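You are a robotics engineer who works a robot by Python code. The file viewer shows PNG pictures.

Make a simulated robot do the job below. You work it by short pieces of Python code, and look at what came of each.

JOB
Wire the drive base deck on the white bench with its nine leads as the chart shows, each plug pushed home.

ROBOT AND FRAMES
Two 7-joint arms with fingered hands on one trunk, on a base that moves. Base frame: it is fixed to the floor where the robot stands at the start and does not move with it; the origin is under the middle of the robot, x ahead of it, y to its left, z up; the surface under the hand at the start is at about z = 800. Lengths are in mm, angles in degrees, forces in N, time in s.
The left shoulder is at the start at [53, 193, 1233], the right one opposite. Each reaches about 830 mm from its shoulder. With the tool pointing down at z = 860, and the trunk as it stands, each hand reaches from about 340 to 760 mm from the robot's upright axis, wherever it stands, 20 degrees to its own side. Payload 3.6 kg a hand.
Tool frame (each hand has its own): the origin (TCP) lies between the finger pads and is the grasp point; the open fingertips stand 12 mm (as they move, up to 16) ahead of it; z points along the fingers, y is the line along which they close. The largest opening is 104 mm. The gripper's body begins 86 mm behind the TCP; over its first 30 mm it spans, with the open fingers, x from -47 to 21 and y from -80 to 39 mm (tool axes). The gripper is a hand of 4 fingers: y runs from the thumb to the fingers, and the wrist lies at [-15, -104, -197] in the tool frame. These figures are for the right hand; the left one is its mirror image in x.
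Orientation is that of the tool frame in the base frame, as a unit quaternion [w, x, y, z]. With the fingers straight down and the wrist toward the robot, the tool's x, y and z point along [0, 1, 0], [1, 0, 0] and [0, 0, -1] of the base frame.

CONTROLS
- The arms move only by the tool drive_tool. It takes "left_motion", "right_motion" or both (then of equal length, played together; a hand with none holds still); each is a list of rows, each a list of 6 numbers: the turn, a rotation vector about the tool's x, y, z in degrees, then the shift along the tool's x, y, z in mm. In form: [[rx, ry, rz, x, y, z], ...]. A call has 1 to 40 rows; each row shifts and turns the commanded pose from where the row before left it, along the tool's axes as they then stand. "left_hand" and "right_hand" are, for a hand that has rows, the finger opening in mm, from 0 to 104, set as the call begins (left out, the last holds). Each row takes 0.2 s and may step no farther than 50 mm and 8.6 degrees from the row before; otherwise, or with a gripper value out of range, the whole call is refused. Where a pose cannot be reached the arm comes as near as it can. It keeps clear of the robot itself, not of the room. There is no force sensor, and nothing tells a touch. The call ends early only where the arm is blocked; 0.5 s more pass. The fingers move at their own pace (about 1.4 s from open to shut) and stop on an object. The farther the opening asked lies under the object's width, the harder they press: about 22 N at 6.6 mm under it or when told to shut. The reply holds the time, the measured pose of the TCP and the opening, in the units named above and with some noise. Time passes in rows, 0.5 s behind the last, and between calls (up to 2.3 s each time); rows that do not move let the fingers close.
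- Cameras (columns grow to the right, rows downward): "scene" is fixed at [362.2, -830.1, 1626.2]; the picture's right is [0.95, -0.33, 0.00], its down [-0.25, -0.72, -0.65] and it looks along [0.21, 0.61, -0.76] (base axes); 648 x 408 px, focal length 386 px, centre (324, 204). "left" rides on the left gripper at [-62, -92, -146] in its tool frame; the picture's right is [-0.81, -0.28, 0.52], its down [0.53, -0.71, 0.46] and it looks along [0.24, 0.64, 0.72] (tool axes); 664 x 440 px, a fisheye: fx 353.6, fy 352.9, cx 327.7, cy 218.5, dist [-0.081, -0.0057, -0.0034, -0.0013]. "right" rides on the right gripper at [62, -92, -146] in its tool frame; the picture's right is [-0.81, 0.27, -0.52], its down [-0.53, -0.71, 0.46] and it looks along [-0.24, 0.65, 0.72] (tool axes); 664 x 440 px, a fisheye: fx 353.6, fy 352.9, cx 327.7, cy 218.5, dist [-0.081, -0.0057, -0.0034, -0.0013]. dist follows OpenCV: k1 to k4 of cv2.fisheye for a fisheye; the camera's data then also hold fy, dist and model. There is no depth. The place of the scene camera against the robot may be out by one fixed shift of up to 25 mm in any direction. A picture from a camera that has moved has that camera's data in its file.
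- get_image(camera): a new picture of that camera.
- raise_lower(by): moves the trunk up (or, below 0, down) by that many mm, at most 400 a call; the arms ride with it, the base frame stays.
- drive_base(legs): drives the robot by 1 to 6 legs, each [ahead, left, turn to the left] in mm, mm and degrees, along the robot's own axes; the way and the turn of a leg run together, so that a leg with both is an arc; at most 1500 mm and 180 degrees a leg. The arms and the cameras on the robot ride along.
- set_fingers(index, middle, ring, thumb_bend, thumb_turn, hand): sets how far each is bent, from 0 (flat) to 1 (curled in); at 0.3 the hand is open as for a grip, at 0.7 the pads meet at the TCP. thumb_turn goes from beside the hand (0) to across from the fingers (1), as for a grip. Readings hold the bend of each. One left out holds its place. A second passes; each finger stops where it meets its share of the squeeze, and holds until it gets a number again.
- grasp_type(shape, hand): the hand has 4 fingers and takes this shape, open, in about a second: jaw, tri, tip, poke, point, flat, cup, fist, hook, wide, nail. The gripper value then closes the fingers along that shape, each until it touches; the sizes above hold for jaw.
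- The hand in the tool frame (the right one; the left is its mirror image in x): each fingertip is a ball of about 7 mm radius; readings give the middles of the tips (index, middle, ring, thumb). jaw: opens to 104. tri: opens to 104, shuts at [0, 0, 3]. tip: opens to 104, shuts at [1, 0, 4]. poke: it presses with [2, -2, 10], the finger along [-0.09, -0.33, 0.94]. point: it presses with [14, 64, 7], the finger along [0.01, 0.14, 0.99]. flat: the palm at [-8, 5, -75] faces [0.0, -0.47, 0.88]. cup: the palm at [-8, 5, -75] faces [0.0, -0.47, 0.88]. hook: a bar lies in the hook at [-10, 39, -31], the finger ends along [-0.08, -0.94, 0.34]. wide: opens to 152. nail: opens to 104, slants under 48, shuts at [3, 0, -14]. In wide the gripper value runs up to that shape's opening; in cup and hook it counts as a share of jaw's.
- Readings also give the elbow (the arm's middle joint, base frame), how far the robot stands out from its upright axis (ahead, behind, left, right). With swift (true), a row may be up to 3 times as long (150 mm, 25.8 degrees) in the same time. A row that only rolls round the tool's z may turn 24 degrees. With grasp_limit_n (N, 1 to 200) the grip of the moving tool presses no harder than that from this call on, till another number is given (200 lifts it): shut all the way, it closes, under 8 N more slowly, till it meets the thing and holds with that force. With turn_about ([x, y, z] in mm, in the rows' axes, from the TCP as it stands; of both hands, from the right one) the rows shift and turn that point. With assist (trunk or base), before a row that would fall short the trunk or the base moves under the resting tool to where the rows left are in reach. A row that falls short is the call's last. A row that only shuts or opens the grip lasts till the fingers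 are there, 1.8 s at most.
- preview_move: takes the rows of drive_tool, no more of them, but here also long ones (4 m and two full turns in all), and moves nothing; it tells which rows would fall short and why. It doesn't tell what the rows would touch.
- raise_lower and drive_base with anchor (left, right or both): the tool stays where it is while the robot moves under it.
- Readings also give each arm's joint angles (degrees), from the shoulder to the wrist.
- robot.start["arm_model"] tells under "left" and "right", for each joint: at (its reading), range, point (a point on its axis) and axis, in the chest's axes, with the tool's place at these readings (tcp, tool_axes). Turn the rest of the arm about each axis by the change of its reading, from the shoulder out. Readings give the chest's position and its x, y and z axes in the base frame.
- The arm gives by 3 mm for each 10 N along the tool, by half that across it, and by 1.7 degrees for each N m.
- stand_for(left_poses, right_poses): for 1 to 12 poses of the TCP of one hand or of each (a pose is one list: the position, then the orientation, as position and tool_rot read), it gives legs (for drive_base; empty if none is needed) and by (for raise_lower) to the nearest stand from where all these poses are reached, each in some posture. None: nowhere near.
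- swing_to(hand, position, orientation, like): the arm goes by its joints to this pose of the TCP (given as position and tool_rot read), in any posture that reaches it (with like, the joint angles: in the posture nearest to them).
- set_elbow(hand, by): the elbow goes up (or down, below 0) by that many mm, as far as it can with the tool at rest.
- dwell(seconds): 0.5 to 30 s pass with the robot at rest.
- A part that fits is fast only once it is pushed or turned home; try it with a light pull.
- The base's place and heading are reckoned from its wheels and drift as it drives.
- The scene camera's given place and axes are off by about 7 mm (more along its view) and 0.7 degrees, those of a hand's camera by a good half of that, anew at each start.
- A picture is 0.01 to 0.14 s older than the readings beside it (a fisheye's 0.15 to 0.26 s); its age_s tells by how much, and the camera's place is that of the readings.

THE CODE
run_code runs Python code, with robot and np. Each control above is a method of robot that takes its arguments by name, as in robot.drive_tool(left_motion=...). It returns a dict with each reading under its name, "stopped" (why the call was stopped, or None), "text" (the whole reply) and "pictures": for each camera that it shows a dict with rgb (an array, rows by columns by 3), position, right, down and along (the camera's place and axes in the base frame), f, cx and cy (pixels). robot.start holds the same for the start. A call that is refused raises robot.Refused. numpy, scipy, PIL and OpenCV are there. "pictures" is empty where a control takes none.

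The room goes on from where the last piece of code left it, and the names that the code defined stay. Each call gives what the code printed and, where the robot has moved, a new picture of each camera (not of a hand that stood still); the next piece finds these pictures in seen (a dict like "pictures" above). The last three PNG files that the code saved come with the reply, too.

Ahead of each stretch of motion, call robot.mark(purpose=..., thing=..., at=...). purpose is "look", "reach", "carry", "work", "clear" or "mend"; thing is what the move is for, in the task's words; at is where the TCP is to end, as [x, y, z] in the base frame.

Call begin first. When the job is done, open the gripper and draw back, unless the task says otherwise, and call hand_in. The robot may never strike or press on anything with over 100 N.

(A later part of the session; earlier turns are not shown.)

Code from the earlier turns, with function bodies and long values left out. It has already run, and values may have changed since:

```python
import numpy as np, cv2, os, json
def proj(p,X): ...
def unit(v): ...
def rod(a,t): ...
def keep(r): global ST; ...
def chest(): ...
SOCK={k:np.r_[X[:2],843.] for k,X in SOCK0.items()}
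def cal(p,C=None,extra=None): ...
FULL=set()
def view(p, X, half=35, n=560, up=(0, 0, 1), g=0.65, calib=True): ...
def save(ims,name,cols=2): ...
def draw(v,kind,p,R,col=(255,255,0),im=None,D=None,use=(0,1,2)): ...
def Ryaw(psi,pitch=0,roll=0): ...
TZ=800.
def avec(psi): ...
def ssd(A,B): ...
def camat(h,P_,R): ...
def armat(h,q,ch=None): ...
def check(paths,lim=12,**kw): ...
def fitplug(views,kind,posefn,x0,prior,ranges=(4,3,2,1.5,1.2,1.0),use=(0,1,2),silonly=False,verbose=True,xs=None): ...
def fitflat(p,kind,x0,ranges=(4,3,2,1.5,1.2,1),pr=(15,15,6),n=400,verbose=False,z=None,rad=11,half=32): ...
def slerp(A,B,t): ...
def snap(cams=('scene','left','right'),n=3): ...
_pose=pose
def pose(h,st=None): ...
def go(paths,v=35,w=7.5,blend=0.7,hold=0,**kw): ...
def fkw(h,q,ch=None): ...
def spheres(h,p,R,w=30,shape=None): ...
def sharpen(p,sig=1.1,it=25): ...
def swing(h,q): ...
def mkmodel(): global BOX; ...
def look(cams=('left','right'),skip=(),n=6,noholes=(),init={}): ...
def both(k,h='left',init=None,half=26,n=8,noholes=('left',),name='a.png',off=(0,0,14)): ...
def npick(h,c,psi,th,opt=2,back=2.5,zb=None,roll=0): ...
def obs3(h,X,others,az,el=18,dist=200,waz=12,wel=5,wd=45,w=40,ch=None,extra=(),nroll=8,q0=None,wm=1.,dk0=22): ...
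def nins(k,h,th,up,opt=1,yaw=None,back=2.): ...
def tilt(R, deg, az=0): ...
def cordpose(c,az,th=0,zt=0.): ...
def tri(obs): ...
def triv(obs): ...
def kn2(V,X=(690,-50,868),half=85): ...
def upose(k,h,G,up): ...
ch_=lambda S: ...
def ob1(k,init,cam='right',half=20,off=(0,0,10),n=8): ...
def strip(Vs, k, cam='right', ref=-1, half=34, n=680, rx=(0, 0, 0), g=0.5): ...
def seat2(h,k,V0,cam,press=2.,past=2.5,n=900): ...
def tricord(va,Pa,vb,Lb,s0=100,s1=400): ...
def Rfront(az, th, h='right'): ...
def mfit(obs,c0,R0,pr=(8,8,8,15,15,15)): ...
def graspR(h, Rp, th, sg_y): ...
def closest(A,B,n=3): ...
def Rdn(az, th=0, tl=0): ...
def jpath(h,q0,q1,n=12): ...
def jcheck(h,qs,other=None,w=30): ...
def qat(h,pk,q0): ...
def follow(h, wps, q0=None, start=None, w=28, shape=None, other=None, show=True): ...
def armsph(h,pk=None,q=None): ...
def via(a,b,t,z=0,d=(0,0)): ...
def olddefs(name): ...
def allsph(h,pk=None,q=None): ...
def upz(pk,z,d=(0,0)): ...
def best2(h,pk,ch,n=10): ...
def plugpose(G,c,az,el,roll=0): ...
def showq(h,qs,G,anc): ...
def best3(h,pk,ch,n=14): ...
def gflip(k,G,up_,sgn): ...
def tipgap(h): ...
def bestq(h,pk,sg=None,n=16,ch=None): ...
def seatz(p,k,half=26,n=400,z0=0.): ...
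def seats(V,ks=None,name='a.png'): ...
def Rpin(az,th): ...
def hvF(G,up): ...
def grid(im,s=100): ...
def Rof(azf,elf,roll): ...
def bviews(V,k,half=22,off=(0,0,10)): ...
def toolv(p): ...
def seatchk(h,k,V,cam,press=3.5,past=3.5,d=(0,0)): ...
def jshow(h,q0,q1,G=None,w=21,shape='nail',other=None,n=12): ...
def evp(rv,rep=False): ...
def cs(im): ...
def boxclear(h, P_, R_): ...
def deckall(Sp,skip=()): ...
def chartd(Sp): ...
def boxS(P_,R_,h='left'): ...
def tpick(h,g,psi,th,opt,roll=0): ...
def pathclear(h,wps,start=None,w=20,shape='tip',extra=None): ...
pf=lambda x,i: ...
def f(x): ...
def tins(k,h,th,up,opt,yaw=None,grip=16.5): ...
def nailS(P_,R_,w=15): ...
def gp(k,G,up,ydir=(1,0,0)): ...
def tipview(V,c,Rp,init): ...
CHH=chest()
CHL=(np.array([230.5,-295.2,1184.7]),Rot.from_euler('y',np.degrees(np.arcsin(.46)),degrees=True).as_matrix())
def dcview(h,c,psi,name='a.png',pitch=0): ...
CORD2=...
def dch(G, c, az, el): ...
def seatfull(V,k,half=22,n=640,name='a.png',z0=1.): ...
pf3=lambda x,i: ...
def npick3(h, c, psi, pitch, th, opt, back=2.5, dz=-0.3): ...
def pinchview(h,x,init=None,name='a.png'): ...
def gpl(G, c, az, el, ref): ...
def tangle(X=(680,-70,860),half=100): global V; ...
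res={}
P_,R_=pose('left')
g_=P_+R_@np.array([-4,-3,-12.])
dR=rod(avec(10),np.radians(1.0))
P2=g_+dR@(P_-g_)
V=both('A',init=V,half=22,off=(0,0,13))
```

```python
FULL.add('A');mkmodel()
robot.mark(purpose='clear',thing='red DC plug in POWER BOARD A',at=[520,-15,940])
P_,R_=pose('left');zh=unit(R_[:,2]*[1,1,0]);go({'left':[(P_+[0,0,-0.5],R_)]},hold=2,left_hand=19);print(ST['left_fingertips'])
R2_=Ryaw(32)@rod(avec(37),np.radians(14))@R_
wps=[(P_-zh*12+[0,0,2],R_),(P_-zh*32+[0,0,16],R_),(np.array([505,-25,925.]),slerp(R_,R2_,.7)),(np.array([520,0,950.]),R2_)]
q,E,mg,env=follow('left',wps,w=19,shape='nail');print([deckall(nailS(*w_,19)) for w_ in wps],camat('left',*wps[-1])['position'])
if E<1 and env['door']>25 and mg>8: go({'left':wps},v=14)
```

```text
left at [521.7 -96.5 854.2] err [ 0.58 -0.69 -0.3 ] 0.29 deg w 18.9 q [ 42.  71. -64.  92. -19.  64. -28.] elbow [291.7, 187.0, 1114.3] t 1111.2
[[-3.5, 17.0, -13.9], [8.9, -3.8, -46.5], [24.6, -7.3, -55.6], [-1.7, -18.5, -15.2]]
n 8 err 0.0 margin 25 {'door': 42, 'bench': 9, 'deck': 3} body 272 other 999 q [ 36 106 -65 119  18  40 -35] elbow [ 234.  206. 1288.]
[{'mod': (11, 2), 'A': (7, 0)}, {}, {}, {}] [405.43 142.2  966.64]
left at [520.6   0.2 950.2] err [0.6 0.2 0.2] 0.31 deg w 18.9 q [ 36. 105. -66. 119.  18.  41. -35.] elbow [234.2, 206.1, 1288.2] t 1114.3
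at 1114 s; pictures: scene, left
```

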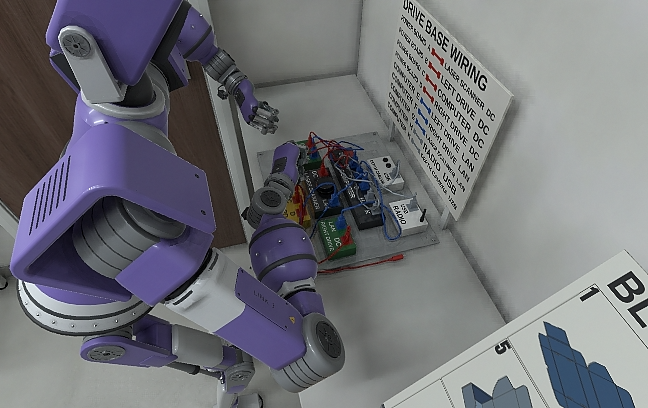

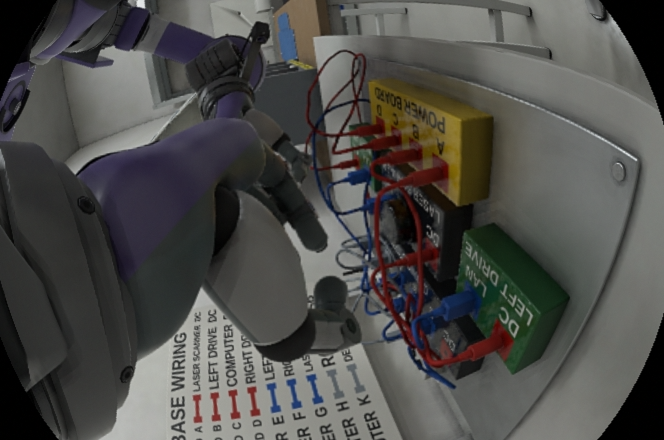

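```python
V=look(n=8);seats(V,['A','B','C','D','LSDC','LDDC','LDLAN'],name='b.png')
Vs=snap(('scene',),10);X=np.array([690,-55,860.])
Ql=cal(V['left'],extra=V['left']['pnp']);Qr=cal(sharpen(V['right'],1.,12),extra=V['right']['pnp'])
vs=[view(Ql,X,90,660,calib=False,g=.6),view(Qr,X,90,660,calib=False,g=.6),view(Vs['scene'],X,90,660)];ims=[]
for v in vs:
    im=v['rgb'].copy()
    for u in proj(v,SOCK['CDC']+np.arange(0,60,5.)[:,None]*[0,0,1]): cv2.circle(im,(int(u[0]),int(u[1])),2,(0,255,255),-1)
    ims.append(im)
save(ims,'a.png',3)
save([view(Vs['scene'],np.array([620,-220,830.]),290,1400)['rgb']],'c.png',1)
```

```text
left 0 643 med 0.39 [ 0.34  0.01 -0.36 -0.03 -1.93  1.18] sd [0.25 0.22 0.26]
right 0 457 med 0.33 [ 0.1  -0.1   0.01 -0.18  3.39  1.1 ] sd [0.18 0.18 0.28]
A left [0.68 0.33 0.63] dist 282 el 26
B left [-0.12 -0.04  1.42] dist 318 el 23
LSDC left [-0.51 -0.42  1.26] dist 338 el 21
LDDC left [-0.25 -0.37  1.6 ] dist 266 el 28
LDLAN left [-0.32 -0.35  0.86] dist 289 el 25
A right [ 0.73 -0.53 -0.07] dist 240 el 26
B right [-0.3   0.22  0.57] dist 209 el 30
C right [-0.23  0.22  1.14] dist 183 el 35
LSDC right [ 0.   -0.02  0.42] dist 288 el 21
LDDC right [ 0.21 -0.17  1.99] dist 372 el 16
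LDLAN right [-0.3   0.29  0.9 ] dist 335 el 18
at 1114 s; pictures: b.png, a.png, c.png
```

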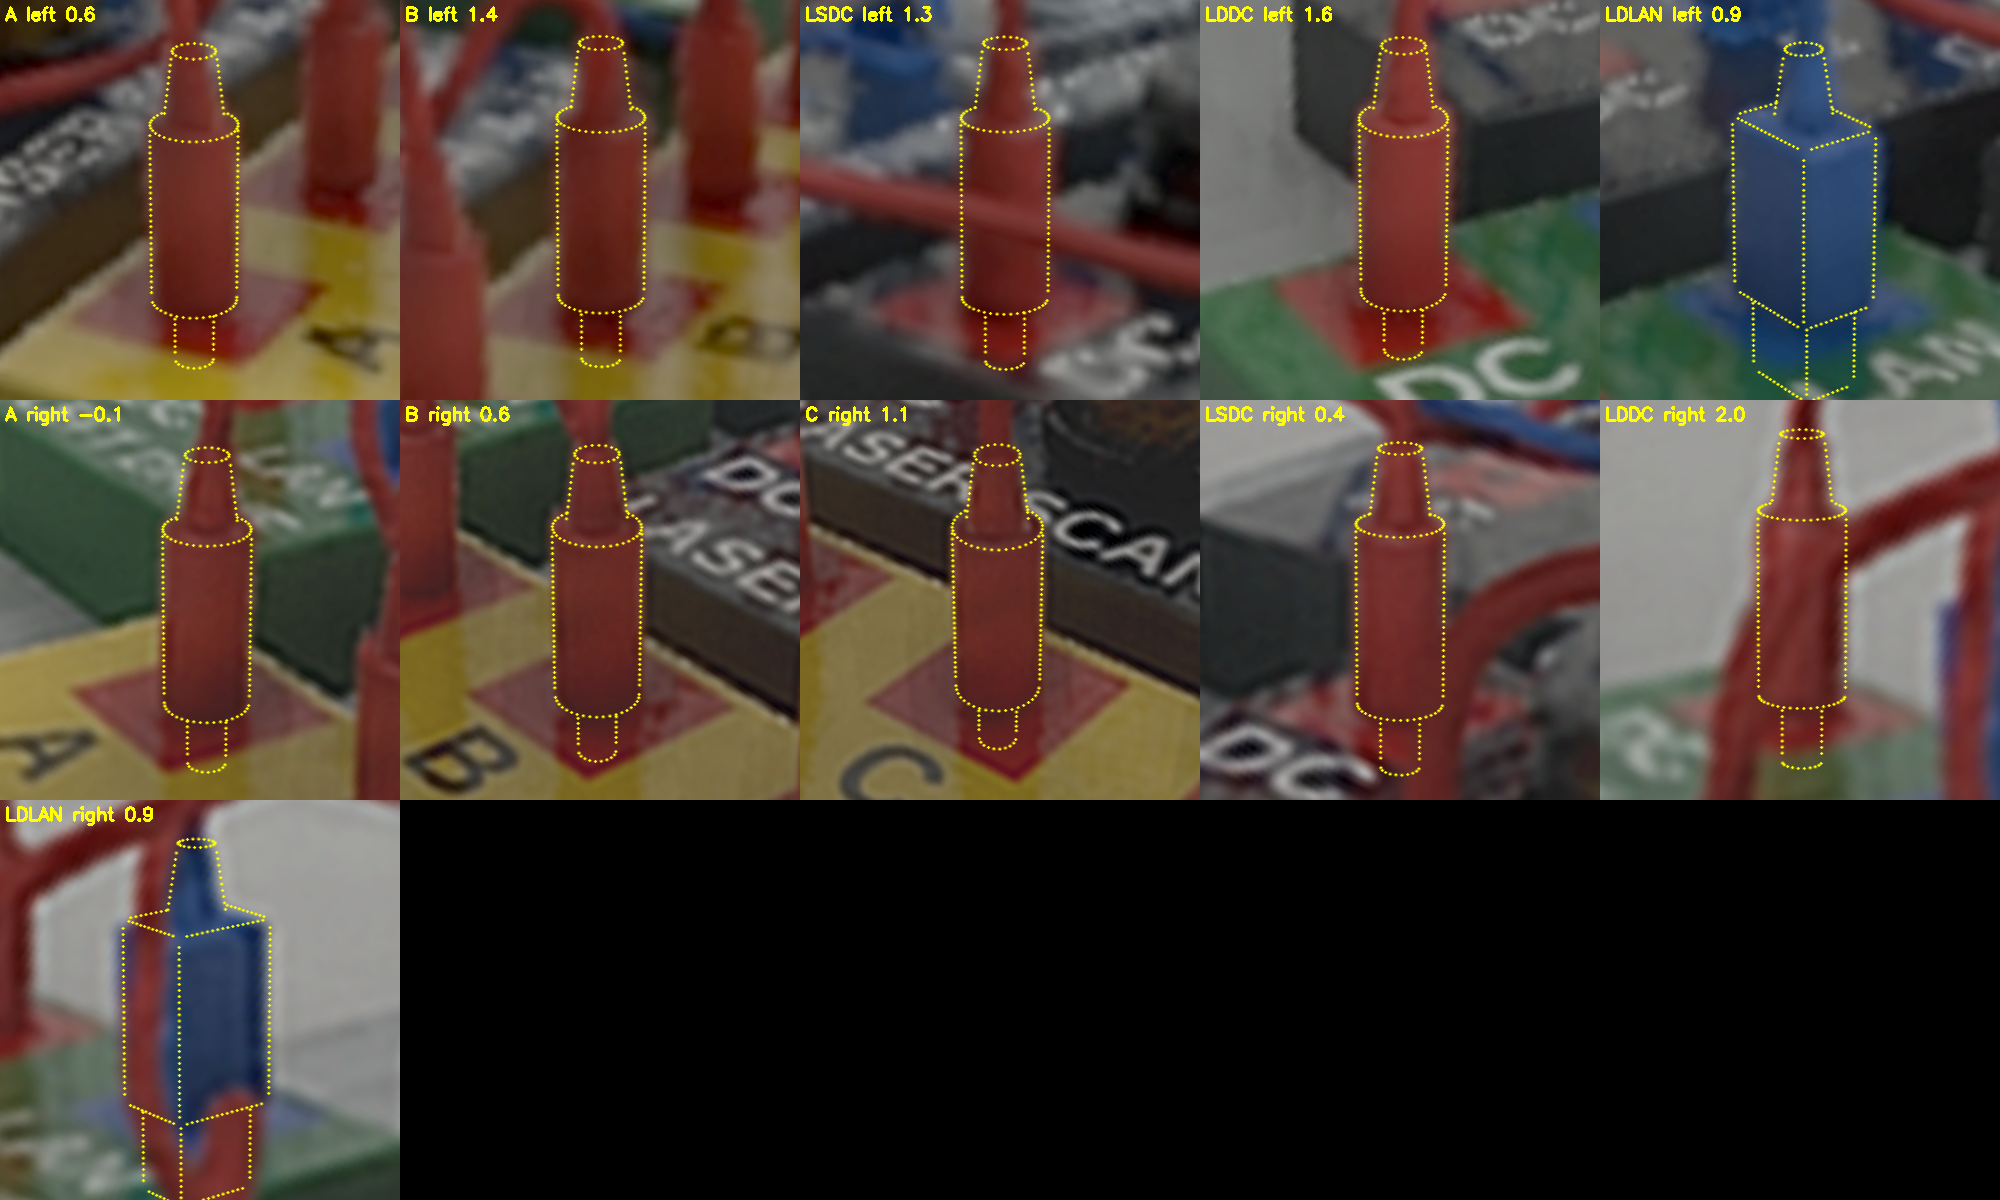

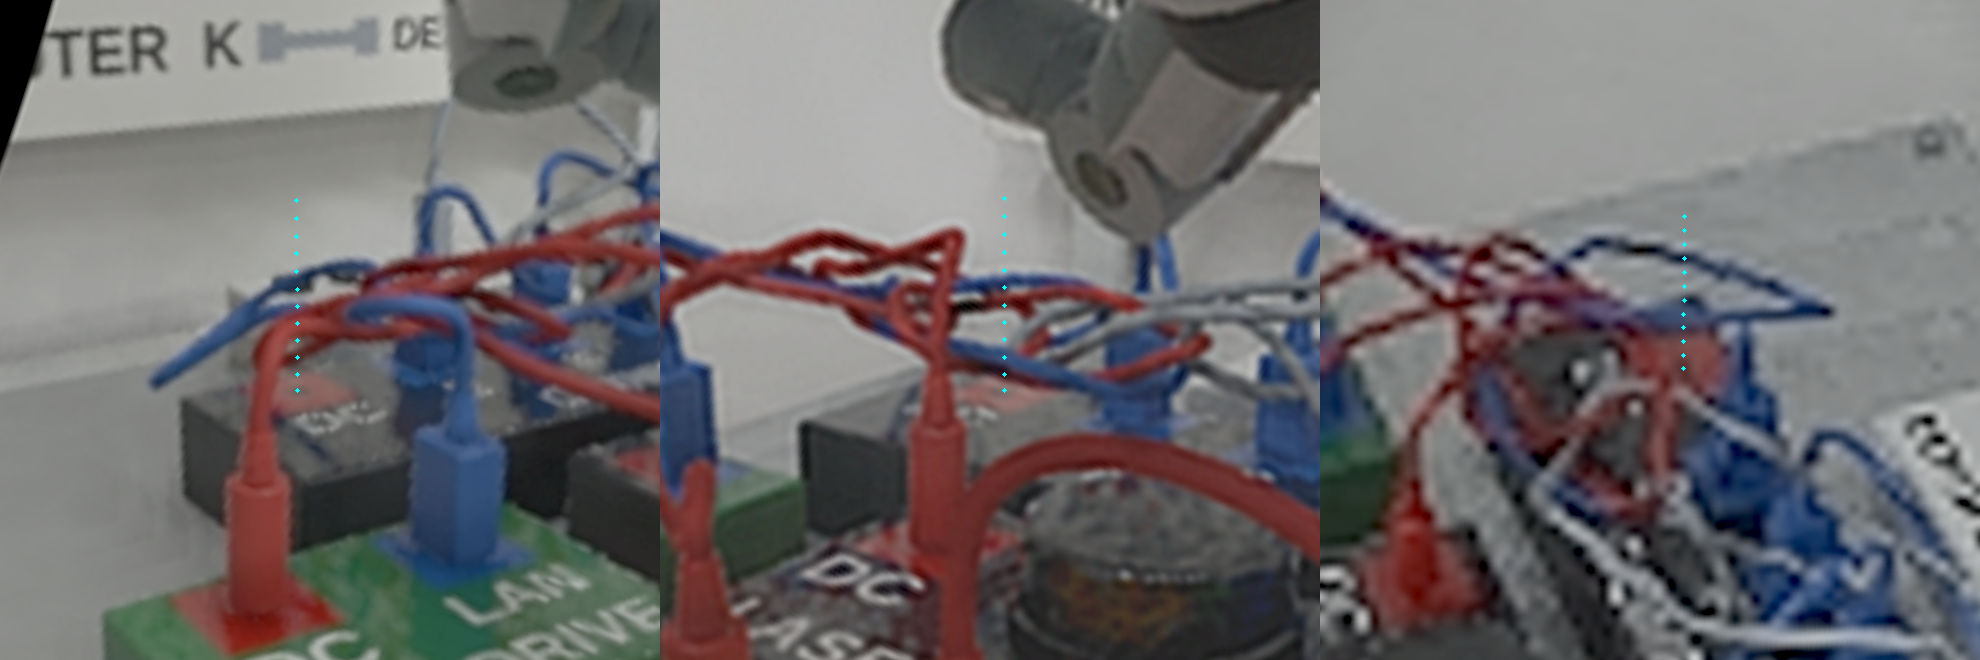

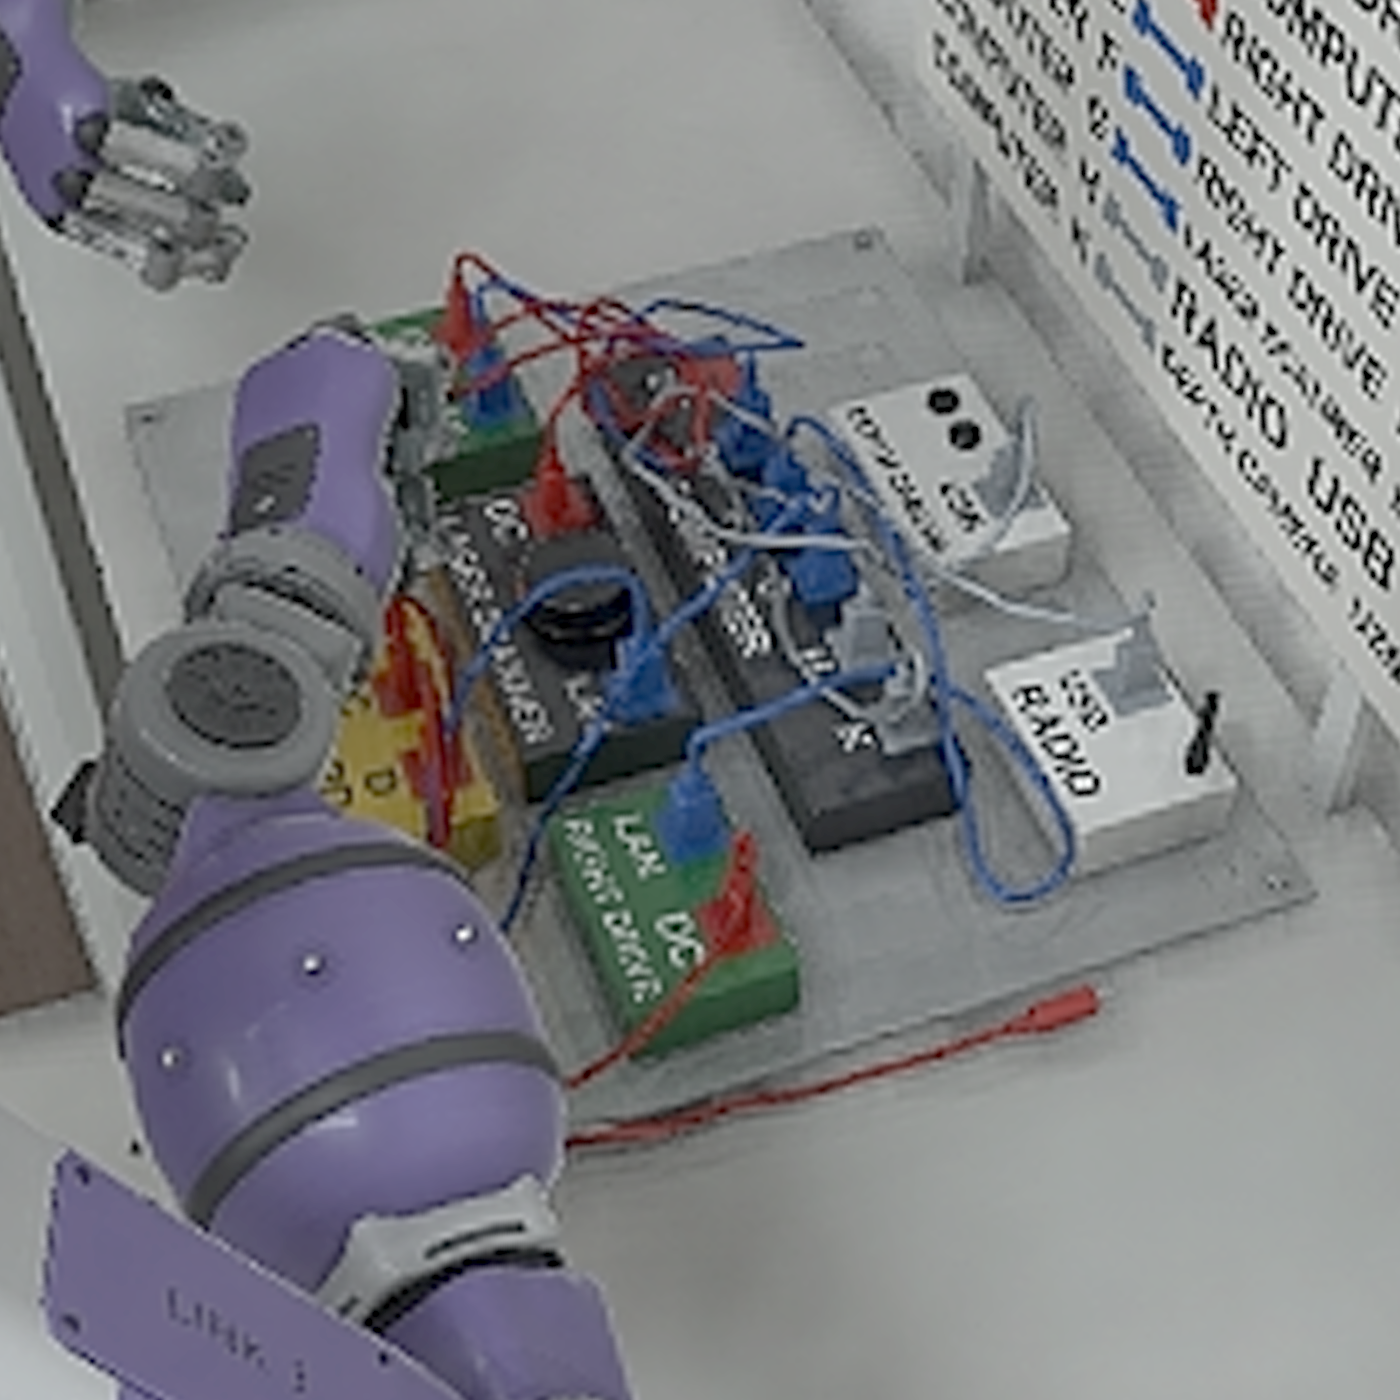

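```python
x,im,c5=fitflat(Vs['scene'],'DC',(693,-402,-2),rad=0);print(x)
for h in ('left','right'):
  for opt in (1,2):
    pk=npick(h,c5,x[2],15,opt,zb=TZ+5.3);print(h,opt,'H:',best3(h,pk,chest(),14),'|| L:',best3(h,pk,CHL,14))
```

```text
[ 691.61 -402.14   -0.8 ]
left 1 H: s34 m34 c60 [88, 11, -98, 69, 81, -31, -39] e[516, -71, 1095] / s2 m2 c94 [112, -4, -145, 69, 20, 7, 64] e[544, -141, 1201] || L: s19 m37 c19 [83, 14, -75, 81, 64, -51, -36] e[507, -54, 1005] / s5 m5 c92 [125, -1, -142, 81, -13, 3, 98] e[560, -124, 1196]
left 2 H: none || L: none
right 1 H: s30 m30 c77 [44, 8, -7, 83, 45, -85, -86] e[372, -527, 950] / s40 m46 c42 [49, 25, -30, 83, -117, 69, 105] e[386, -605, 982] || L: s23 m26 c23 [49, 14, -11, 94, 51, -89, -75] e[386, -558, 903] / s20 m20 c22 [48, 7, -4, 94, -136, 95, 100] e[384, -522, 895]
right 2 H: s8 m10 c8 [44, -8, -27, 78, -37, -105, 115] e[371, -433, 952] / s24 m24 c67 [98, 10, -119, 78, -120, 91, -4] e[531, -519, 1139] || L: s2 m2 c49 [95, 19, -96, 90, 46, -110, 170] e[528, -560, 1054] / s12 m12 c58 [104, 17, -109, 90, -123, 103, -4] e[544, -550, 1094]
at 1114 s; pictures: none, as the robot has not moved
```

```python
X=np.array([490,-280,860.]);save([view(Ql,X,130,950,calib=False,g=.6)['rgb'],view(Qr,np.array([510,-200,880.]),90,950,calib=False,g=.6)['rgb']],'a.png')
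for th in (12,20,28):
    for yw in (-15,-30,-45,-60):
        pk=nins('CDC','left',th,0,1,yw,back=4);Sp=nailS(*pk,10);B=boxS(*pk)
        print(th,yw,'azf %.0f'%np.degrees(np.arctan2(pk[1][1,2],pk[1][0,2])),'low',(Sp[:,2]-Sp[:,3]).min().round(),deckall(Sp),deckall(B),'chart',chartd(Sp), best3('left',pk,chest(),8) if th==20 else '')
```

```text
12 -15 azf -105 low 819.0 {'mod': (-6, 7)} {} chart 96 
12 -30 azf -120 low 819.0 {'mod': (1, 7)} {} chart 81 
12 -45 azf -135 low 819.0 {'mod': (5, 2)} {} chart 53 
12 -60 azf -150 low 819.0 {'mod': (5, 2), 'E': (11, 4)} {} chart 2 
20 -15 azf -105 low 826.0 {'mod': (-3, 7)} {} chart 94 s19 m19 c56 [59, 41, -47, 41, 145, -69, -35] e[401, 86, 1040]
20 -30 azf -120 low 826.0 {'mod': (2, 7)} {} chart 79 none
20 -45 azf -135 low 826.0 {'mod': (5, 2)} {} chart 55 none
20 -60 azf -150 low 826.0 {'mod': (5, 2), 'E': (11, 4)} {} chart 5 none
28 -15 azf -105 low 831.0 {'mod': (0, 7)} {} chart 93 
28 -30 azf -120 low 831.0 {'mod': (4, 7)} {} chart 79 
28 -45 azf -135 low 831.0 {'mod': (5, 2)} {} chart 61 
28 -60 azf -150 low 831.0 {'mod': (5, 2), 'E': (11, 4)} {} chart 12
at 1114 s; pictures: a.png
```

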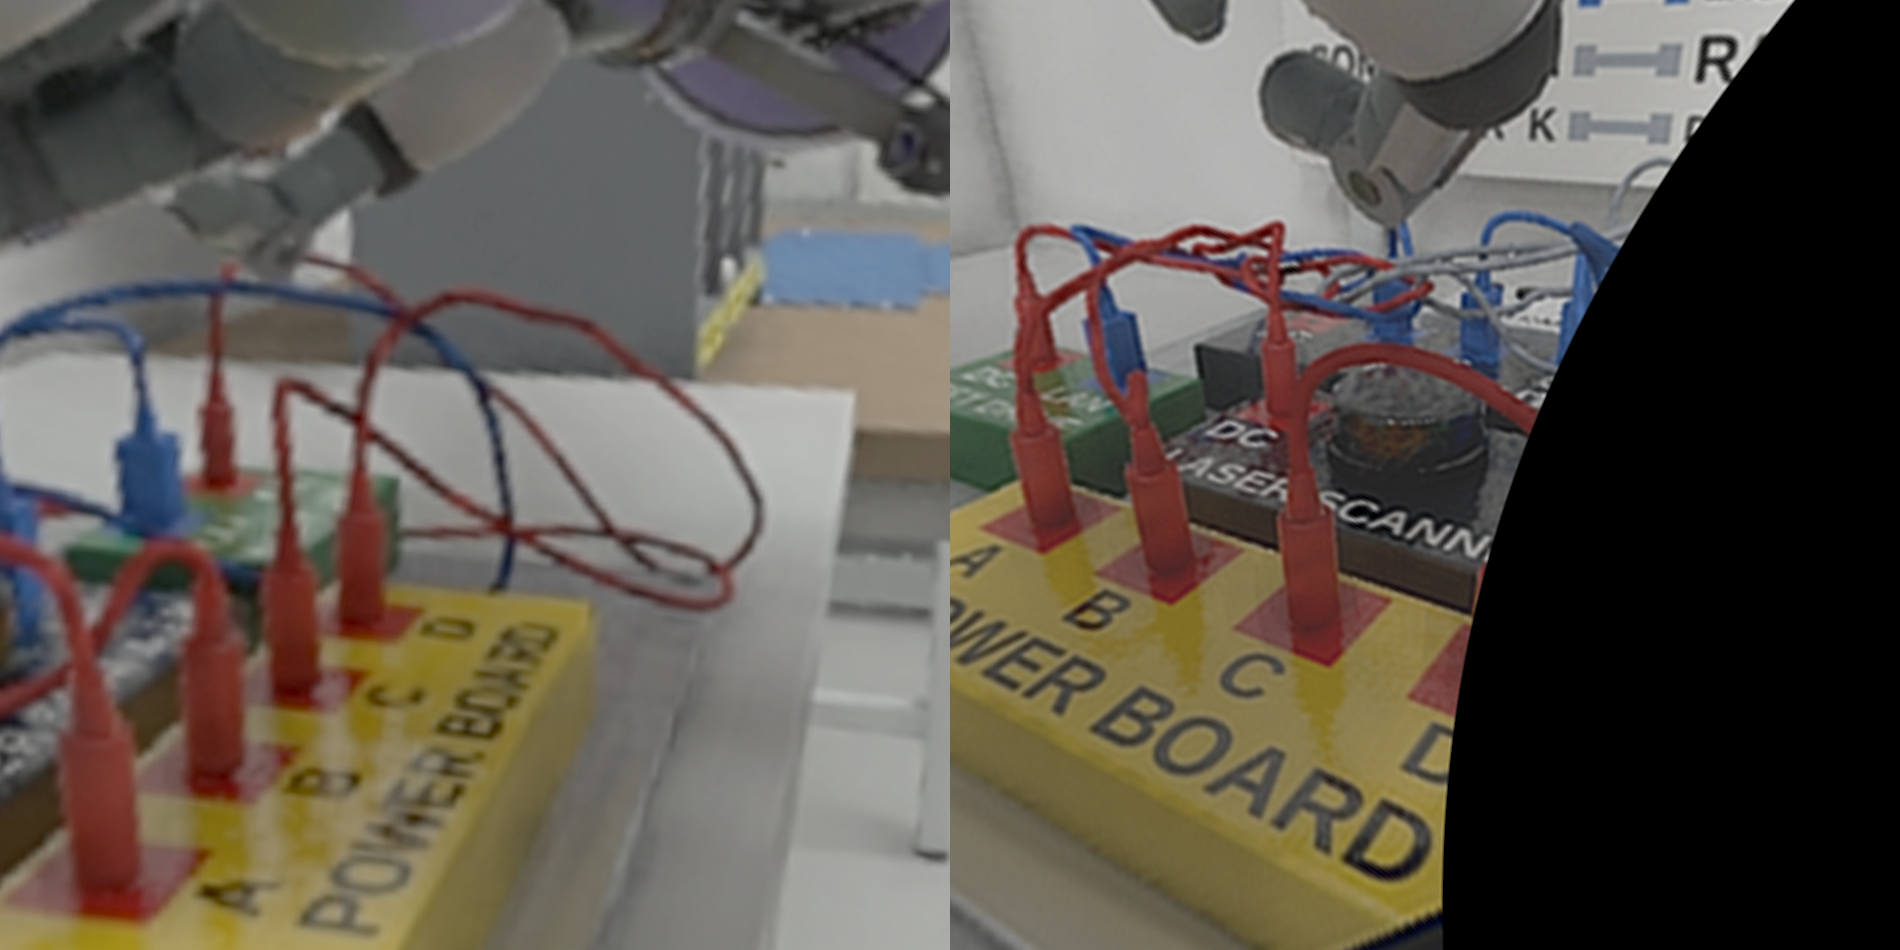

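```python
print(chest()[0] if isinstance(chest(),tuple) else type(chest()),CHL[0],CHH[0])
for opt,th,yws in ((1,22,(-15,-30,-45)),(2,16,(-130,-150,-170))):
    for yw in yws:
        pk=nins('CDC','left',th,0,opt,yw,back=4);Sp=nailS(*pk,10)
        print(opt,yw,'azf %.0f'%np.degrees(np.arctan2(pk[1][1,2],pk[1][0,2])),'wrist',(pk[0]+pk[1]@[15,-104,-197]).round(),deckall(Sp),'chart',chartd(Sp),'\n   H',best3('left',pk,chest(),8),'\n   L',best3('left',pk,CHL,10))
```

```text
[ 215.  -294.1 1235.9] [ 230.5 -295.2 1184.7] [ 215.1 -294.5 1236.4]
1 -15 azf -105 wrist [647. 145. 907.] {'mod': (-2, 7)} chart 94 
   H s39 m39 c50 [54, 37, -28, 44, 125, -72, -29] e[391, 75, 1022] / s35 m35 c67 [68, 46, -74, 44, -13, 63, 137] e[411, 102, 1068] 
   L s15 m15 c67 [63, 54, -51, 64, 149, -59, -28] e[380, 135, 1020] / s18 m18 c64 [60, 52, -46, 64, -36, 60, 154] e[378, 131, 1012]
1 -30 azf -120 wrist [700. 152. 907.] {'mod': (3, 7)} chart 79 
   H none 
   L s24 m24 c36 [67, 35, -23, 40, 114, -91, -27] e[436, 67, 991] / s34 m34 c66 [95, 44, -113, 40, 8, 78, 131] e[469, 94, 1071]
1 -45 azf -135 wrist [753. 145. 907.] {'mod': (5, 2)} chart 57 
   H none 
   L none
2 -130 azf -40 wrist [637. 136. 924.] {'mod': (9, 4), 'E': (13, 4), 'LDDC': (13, 13), 'LDLAN': (8, 12)} chart 128 
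   H s40 m41 c69 [55, 47, -46, 55, -36, 74, -10] e[377, 110, 1046] 
   L s7 m7 c12 [48, 21, 18, 71, 91, -102, -165] e[374, 18, 915] / s40 m47 c74 [60, 57, -49, 71, -30, 68, -5] e[367, 146, 1026]
2 -150 azf -60 wrist [706. 147. 924.] {'mod': (9, 4)} chart 104 
   H none 
   L s3 m3 c55 [75, 43, -54, 44, 139, -99, 169] e[440, 94, 1024] / s21 m21 c67 [86, 46, -82, 44, -20, 94, -19] e[451, 103, 1054]
2 -170 azf -80 wrist [774. 133. 924.] {'mod': (9, 4)} chart 36 
   H none 
   L none
at 1114 s; pictures: none, as the robot has not moved
```

```python
pk=npick('left',c5,x[2],22,1,back=3,zb=TZ+5.3);cur=pose('left')
v1=(np.array([655,-110,975.]),slerp(cur[1],pk[1],.75));hv=upz(pk,45)
wl=[via(cur,v1,.5,15),v1];q1,E,mg,env=follow('left',wl,w=19,shape='nail')
wl2=[(np.array([690,-330,950.]),pk[1]),(np.array([690,-395,890.]),pk[1]),hv,pk];qp,E,mg,env=follow('left',wl2,q0=q1,start=v1,w=19,shape='nail');print(pathclear('left',wl2,start=v1,w=19,shape='nail',extra=CORD2).round()[2:],deckall(nailS(*pk,19)))
L_=[np.r_[nailS(*pk,19),armat('left',qp)],nailS(*upz(pk,130),19)]
for az in (60,90):
    res[az]=obs3('right',np.array([500,-350,830.]),L_,az,el=40,dist=270,waz=20,wel=12,wd=60,w=15,dk0=50)
```

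```text
n 8 err 0.1 margin 19 {'door': 56} body 246 other 999 q [-27 127  19 116   3  12  41] elbow [ 401.  141. 1336.]
n 14 err 156.7 margin 2 {'bench': -4, 'deck': 3} body 208 other 999 q [-64 145  53 113  26 -18  28] elbow [ 504.   58. 1227.]
[[ 97  97  96  94  91  89  85  84  80  77  76  72  70  68  65  63  59  57  58  63  66  53  40  30  25  19   8   4   3]
 [ 65  65  65  64  65  61  54  49  46  46  44  41  40  44  52  54  52  50  47  46  44  38  27  20  20   5  -7 -11 -11]] {'RDLAN': (11, 16), 'RDDC': (18, 16)}
J 1.2 az/el/d 57 39 266 uv [194. 336.] tcp [ 523. -424.  925.] cam [ 387. -523.  998.] q [  1.  70. -18. 128. -34.  12.  94.] elbow [ 216. -777. 1112.] env 38 deck 99 other 90 body 198 turn 45
J 1.3 az/el/d 55 34 263 uv [201. 328.] tcp [ 509. -412.  927.] cam [ 376. -527.  979.] q [  2.  70. -20. 129. -30.  17.  74.] elbow [ 216. -777. 1111.] env 41 deck 103 other 97 body 201 turn 30
J 1.5 az/el/d 61 39 266 uv [231. 353.] tcp [ 522. -427.  908.] cam [ 400. -531.  998.] q [  1.  66. -20. 122. -26.  16. 107.] elbow [ 209. -768. 1093.] env 38 deck 94 other 92 body 211 turn 69
J 2.5 az/el/d 83 34 220 uv [ 81. 142.] tcp [ 487. -354.  997.] cam [ 476. -531.  952.] q [ 20.  67. -30. 130. -39.  43.  -6.] elbow [ 250. -768. 1090.] env 33 deck 124 other 85 body 155 turn 72
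J 2.4 az/el/d 90 33 226 uv [167.  80.] tcp [ 492. -358.  985.] cam [ 498. -539.  954.] q [ 20.  68. -33. 129. -43.  39. -26.] elbow [ 250. -771. 1098.] env 34 deck 123 other 87 body 170 turn 91
J 2.4 az/el/d 85 34 230 uv [ 96. 106.] tcp [ 477. -364. 1006.] cam [ 482. -541.  957.] q [ 12.  67. -23. 130. -38.  47. -18.] elbow [ 234. -769. 1093.] env 33 deck 142 other 94 body 152 turn 82
at 1114 s; pictures: none, as the robot has not moved
```

```python
J,qo,po=res[60];cur=pose('right');wr=[via(cur,po,.5,25,(-10,0)),po]
qr,E,mg,env=follow('right',wr,w=15,shape='nail');print(pathclear('right',wr,w=15,shape='nail',extra=CORD2).round()[2:])
othR=np.r_[spheres('right',*po,15),armat('right',qr)]
qc=np.array(ST['left_joint angles'],float);qpk=qat('left',pk,[88,11,-98,69,81,-31,-39])
for v1 in ((np.array([680,-130,975.]),Ryaw(-5)@rod([0,1,0],np.radians(-8))@pk[1]),):
  for qq in ([75,45,-75,100,70,-40,-20],[60,50,-50,100,70,-50,-20]):
    q1=qat('left',v1,qq);jshow('left',qc,q1,other=othR);print(camat('left',*v1)['position'])
    qp,E,mg,env=follow('left',wl2,q0=q1,start=v1,w=19,shape='nail',other=othR)
```

```text
n 10 err 0.2 margin 4 {'poster': 0, 'deck': 38} body 97 other 999 q [  1  70 -18 128 -35  12  95] elbow [ 216. -777. 1111.]
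[[ 37  37  39  39  38  42  50  61  75  88  88  86  86  88  88  89  93  98 103 106 106]
 [ 29  29  27  25  25  30  38  49  62  75  80  84  87  89  93 100 107 116 124 127 127]]
q [  88.   13. -102.   75.   64.  -26.  -25.] err 0.3 elbow [ 516.  -62. 1097.]
q [ 85.  64. -71. 111.  95. -45. -68.] err 0.0 elbow [ 383.  167. 1165.]
[520.   1. 949.] low 943  {} body 273 other 377
[592.  16. 948.] low 937  {} body 275 other 376
[644.  22. 945.] low 939  {} body 276 other 382
[679.   9. 941.] low 938  {} body 275 other 372
[697. -24. 940.] low 940  {} body 272 other 348
[698. -74. 951.] low 952  {} body 268 other 312
[ 680. -130.  975.] low 977  {} body 262 other 259
[ 563.21  -25.88 1070.62]
n 14 err 0.0 margin 32 {'bench': -4, 'deck': 3} body 206 other 81 q [ 78  13 -86  75  59 -36 -35] elbow [ 493.  -59. 1057.]
q [ 68.  60. -48. 111.  88. -56. -68.] err 0.0 elbow [ 376.  156. 1119.]
[520.   1. 949.] low 943  {} body 273 other 377
[597.  12. 947.] low 938  {} body 275 other 373
[653.  17. 945.] low 941  {} body 275 other 377
[688.   6. 942.] low 939  {} body 273 other 368
[704. -25. 942.] low 941  {} body 270 other 346
[701. -74. 951.] low 952  {} body 266 other 311
[ 680. -130.  975.] low 977  {} body 261 other 259
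[ 563.21  -25.88 1070.62]
n 14 err 0.0 margin 32 {'bench': -4, 'deck': 3} body 184 other 81 q [ 68  11 -69  75  53 -45 -44] elbow [ 466.  -69. 1019.]
at 1114 s; pictures: none, as the robot has not moved
```

```python
qr0=np.array(ST['right_joint angles'],float)
for qq in (qo,[5,50,-30,135,-35,0,55],[0,45,-25,130,-30,0,60]):
    qq=np.array(qq,float);jshow('right',qr0,qq,w=15);pp=fkw('right',qq);c=camat('right',*pp);print('cam',c['position'].round(),'uv',proj(c,np.array([480,-360,820.])).round(),proj(c,np.array([690,-400,806.])).round(),proj(c,np.array([510,-200,890.])).round(),'cords',[round(ssd(spheres('right',*fkw('right',x_),15,'nail'),CORD2)) for x_ in jpath('right',qr0,qq,8)],'left',round(ssd(np.r_[spheres('right',*pp,15),armat('right',qq)],L_[0])))
```

```text
[ 538. -153.  943.] low 921  {'deck': 36} body 99 other 96
[ 558. -196.  936.] low 912  {'poster': 30, 'deck': 36} body 124 other 150
[ 569. -248.  926.] low 901  {'poster': 41, 'deck': 33} body 150 other 208
[ 570. -301.  918.] low 894  {'deck': 28} body 164 other 264
[ 562. -352.  915.] low 892  {'deck': 44} body 175 other 313
[ 545. -393.  918.] low 896  {} body 187 other 351
[ 523. -424.  925.] low 906  {'poster': 38} body 198 other 377
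cam [ 387. -523.  998.] uv [174. 357.] [377. 356.] [162. 188.] cords [29, 10, 12, 17, 25, 47, 75, 103, 127] left 94
[ 538. -153.  943.] low 921  {'deck': 36} body 99 other 96
[ 543. -173.  950.] low 926  {'poster': 42, 'deck': 42} body 106 other 122
[ 548. -201.  953.] low 927  {'poster': 48, 'deck': 44} body 115 other 155
[ 550. -233.  954.] low 927  {} body 126 other 191
[ 546. -267.  953.] low 925  {} body 136 other 224
[ 537. -301.  952.] low 924  {} body 138 other 255
[ 523. -330.  953.] low 925  {} body 142 other 281
cam [ 364. -421.  958.] uv [159. 472.] [342. 480.] [155. 235.] cords [29, 25, 23, 25, 34, 49, 54, 68, 88] left 57
[ 538. -153.  943.] low 921  {'deck': 36} body 99 other 96
[ 545. -170.  946.] low 922  {'poster': 46, 'deck': 39} body 107 other 121
[ 552. -197.  945.] low 919  {'deck': 37} body 119 other 155
[ 556. -232.  939.] low 912  {'deck': 46} body 130 other 193
[ 555. -271.  932.] low 904  {'deck': 48} body 139 other 232
[ 548. -312.  924.] low 897  {} body 145 other 272
[ 535. -351.  918.] low 892  {} body 148 other 310
cam [ 369. -423.  947.] uv [196. 447.] [377. 414.] [138. 204.] cords [29, 24, 17, 14, 21, 35, 39, 53, 71] left 42
at 1114 s; pictures: none, as the robot has not moved
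```

```python
robot.mark(purpose='clear',thing='right hand, out of the way of the last red lead',at=[523,-420,935])
qq=np.array([2,67,-22,131,-35,10,88.]);jshow('right',qr0,qq,w=15);swing('right',qq)
robot.mark(purpose='reach',thing='free red DC plug of lead C',at=pk[0].round().tolist())
q1=qat('left',v1,[85,64,-71,111,95,-45,-68]);swing('left',q1)
V=look(n=8);Ql2=cal(V['left'],extra=V['left']['pnp']);Qr2=cal(sharpen(V['right'],1.,12),extra=V['right']['pnp'])
X=np.array([695,-50,860.]);va=view(Ql2,X,75,950,calib=False,g=.6);im=va['rgb'].copy()
for u in proj(va,SOCK['CDC']+np.arange(0,60,5.)[:,None]*[0,0,1]): cv2.circle(im,(int(u[0]),int(u[1])),2,(0,255,255),-1)
save([grid(im),view(Qr2,np.array([490,-350,840.]),120,950,calib=False,g=.6)['rgb']],'a.png')
```

```text
[ 538. -153.  943.] low 921  {'deck': 36} body 99 other 96
[ 552. -191.  939.] low 914  {'poster': 32, 'deck': 34} body 119 other 143
[ 560. -236.  932.] low 906  {'poster': 41, 'deck': 46} body 141 other 195
[ 559. -284.  925.] low 900  {'deck': 45} body 152 other 243
[ 549. -328.  922.] low 897  {'deck': 49} body 159 other 287
[ 531. -366.  922.] low 899  {} body 167 other 321
[ 507. -395.  927.] low 906  {} body 175 other 346
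stopped None q [  3.  67. -23. 131. -34.  10.  87.] pos [505.8, -393.3, 928.9] elbow [213.2, -770.3, 1097.3] t 1116.6
q [ 85.  64. -71. 111.  95. -45. -68.] err 0.0 elbow [ 382.  166. 1166.]
stopped None q [ 83.  64. -68. 111.  94. -46. -68.] pos [680.3, -130.0, 973.8] elbow [383.1, 164.0, 1159.8] t 1119.0
left 0 1089 med 0.27 [ 0.18  0.05 -0.04 -1.49 -2.32  0.77] sd [0.21 0.19 0.16]
right 0 418 med 0.33 [-0.    0.15 -0.14  0.04  2.44  0.07] sd [0.46 0.33 0.44]
at 1119 s; pictures: scene, right, left, a.png
```

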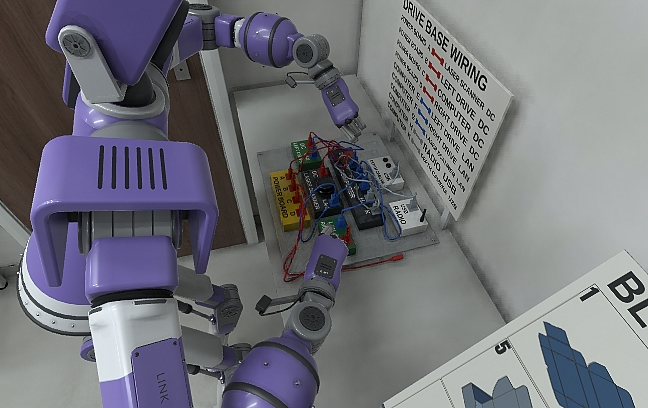

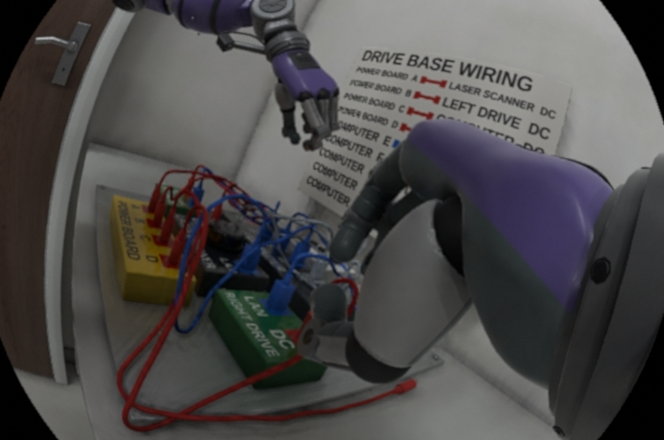

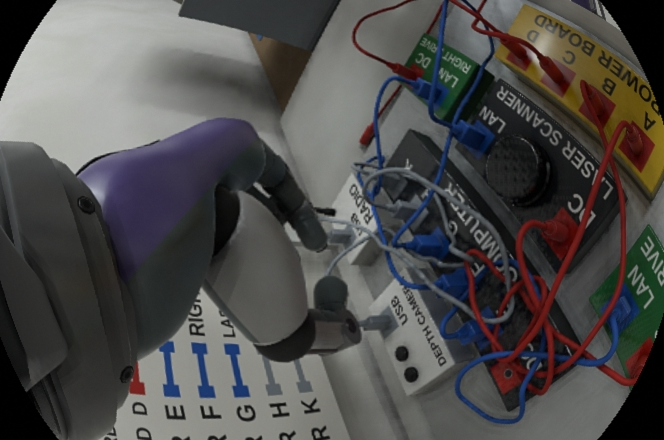

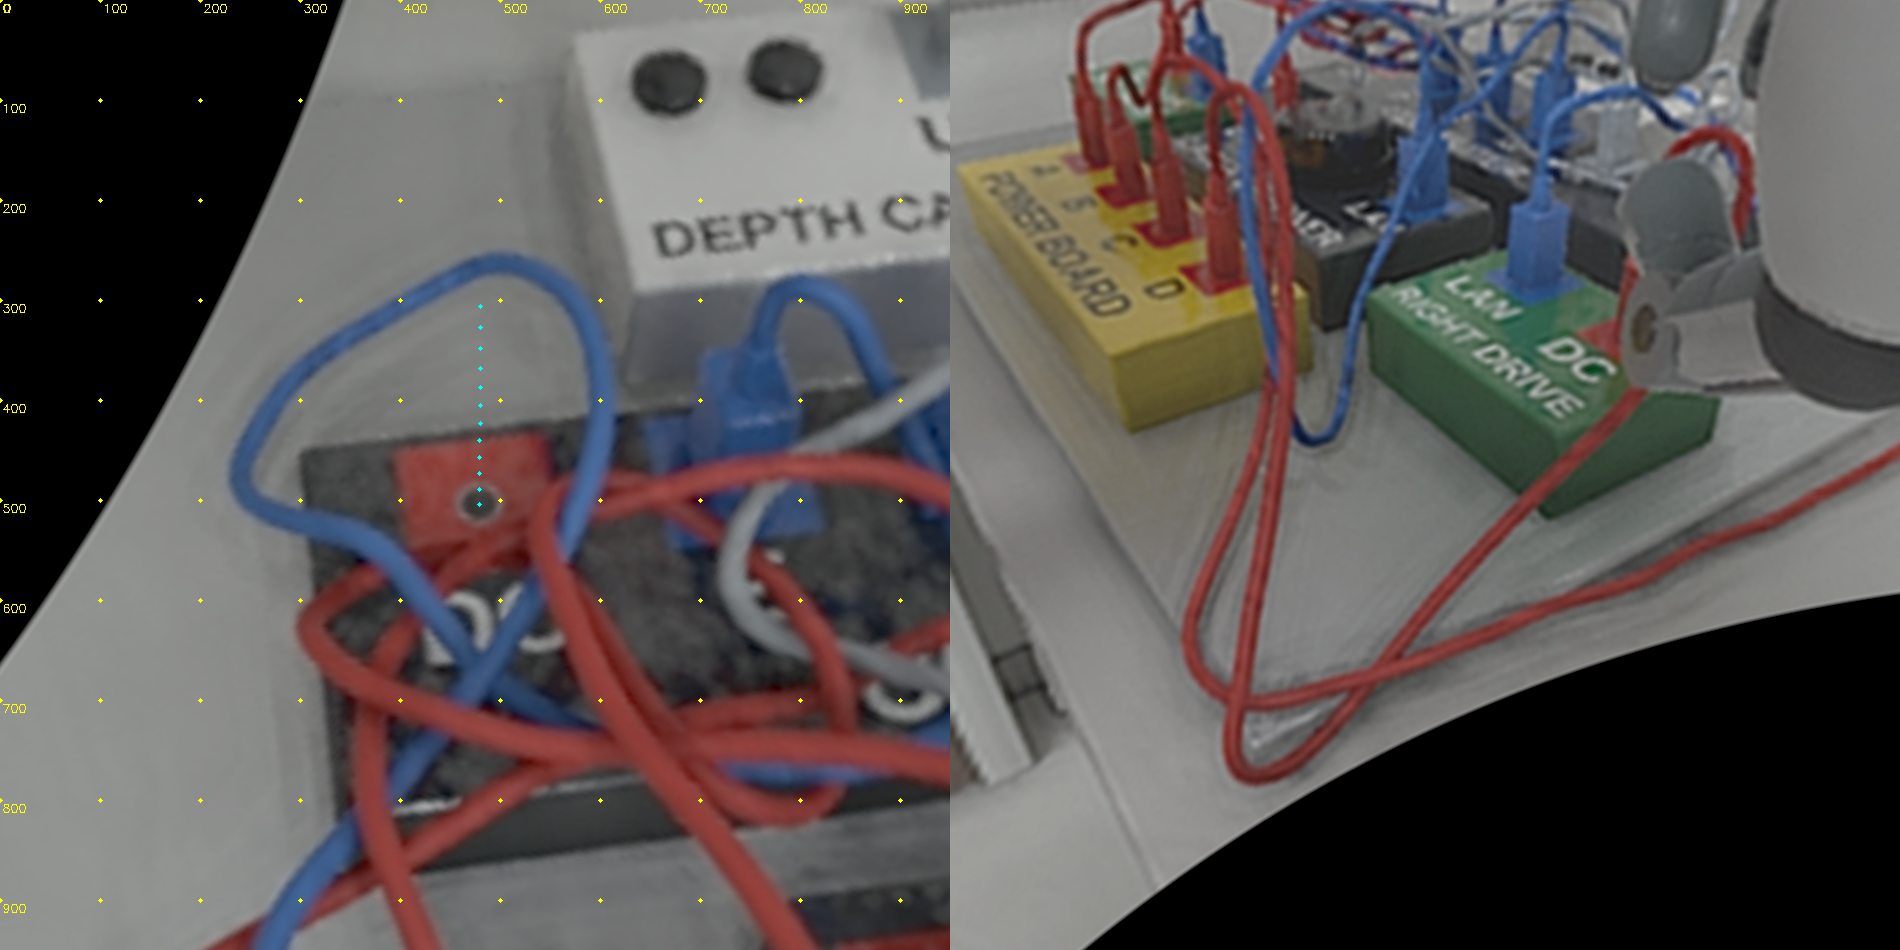

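```python
vv=view(Qr2,c5,40,600,calib=False,g=.7);vl=view(Ql2,c5,40,600,calib=False,g=.7)
x5=fitplug([vv,vl],'DC',lambda x,i:(np.r_[x[:2],TZ+5.7],Ryaw(x[2]),None),[691.6,-402,-1],(4,4,5));c5=np.r_[x5[:2],TZ+5.7]
save([draw(v,'DC',c5,Ryaw(x5[2])) for v in (vv,vl)],'a.png')
for th,rl in ((12,4),(16,4),(16,8)):
    pk=npick('left',c5,x5[2],th,1,back=3,zb=TZ+6.5,roll=rl);Sp=nailS(*pk,18);print(th,rl,'tips',Sp[:2,:3].round(1).tolist(),'cam',camat('left',*pk)['position'].round(),deckall(Sp),round(ssd(Sp,CORD2)))
```

```text
x [ 691.36 -402.82   -2.  ] 
sd [0.16 0.07 0.31] inl [100, 88] med res 0.55
12 4 tips [[690.3, -387.1, 809.3], [689.1, -420.0, 807.0]] cam [ 607. -317.  930.] {} 12
16 4 tips [[690.3, -387.1, 809.4], [689.1, -420.0, 807.1]] cam [ 599. -316.  924.] {} 9
16 8 tips [[690.2, -387.3, 810.5], [689.1, -419.9, 805.9]] cam [ 598. -325.  930.] {} 15
at 1119 s; pictures: a.png
```

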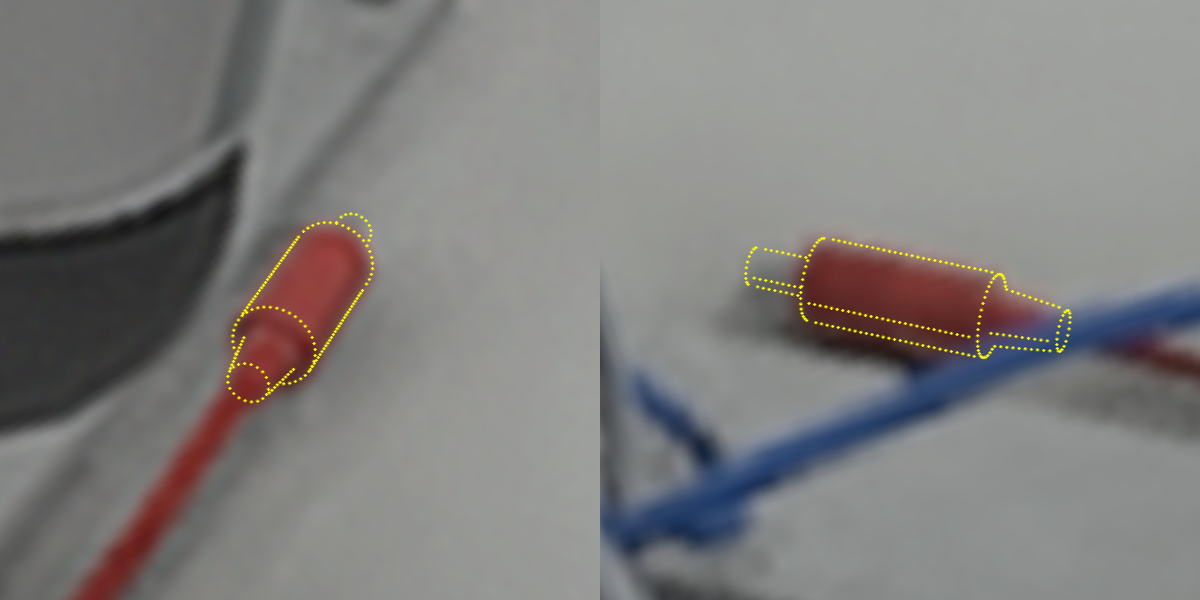

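```python
pk=npick('left',c5,x5[2],16,1,back=3,zb=TZ+6.0,roll=3)
wl2=[(np.array([690,-320,955.]),pk[1]),(np.array([690,-392,890.]),pk[1]),upz(pk,45,(0,-2)),upz(pk,18,(0,-2))]
print(pathclear('left',wl2,w=19,shape='nail',extra=CORD2).round()[2:].min(1))
if check({'left':wl2},v=30): go({'left':wl2},v=30,left_hand=19,hold=1);xx,p=pinchview('left',np.r_[c5,x5[2],0])
```

```text
[26 15]
left max err 0.0 q end [ 81.  11. -83.  72.  68. -45. -40.] elbow [ 503.  -73. 1069.] wrist [ 659. -310. 1011.]
  clear {'left': 187, 'door': 97, 'back': 155, 'chart': 117, 'poster': 278, 'bench': 15, 'deck': 26} q6 max 58 worst elbow y 171
rows 15 between arms 79
left at [ 694.6 -405.1  811.8] err [-1.02 -0.01 -0.62] 0.62 deg w 18.9 q [ 80.  11. -82.  72.  67. -45. -40.] elbow [502.4, -72.6, 1068.4] t 1122.4
left 0 243 med 0.38 [ 0.66  0.22  0.06 -1.2  -2.74  2.2 ] sd [0.17 0.37 0.16]
tips [[ 684.6 -423.7  824.2]
 [ 687.4 -388.5  828.4]] vis-kin [-2.13 -1.08  1.18]
x [ 691.3  -401.98  807.36   -2.51   -0.08] 
sd [0.21 0.21 0.29 0.6  0.81] inl [70] med res 0.48
mid along -5.2 across -4.3 up 18.9
at 1122 s; pictures: scene, left, a.png
```

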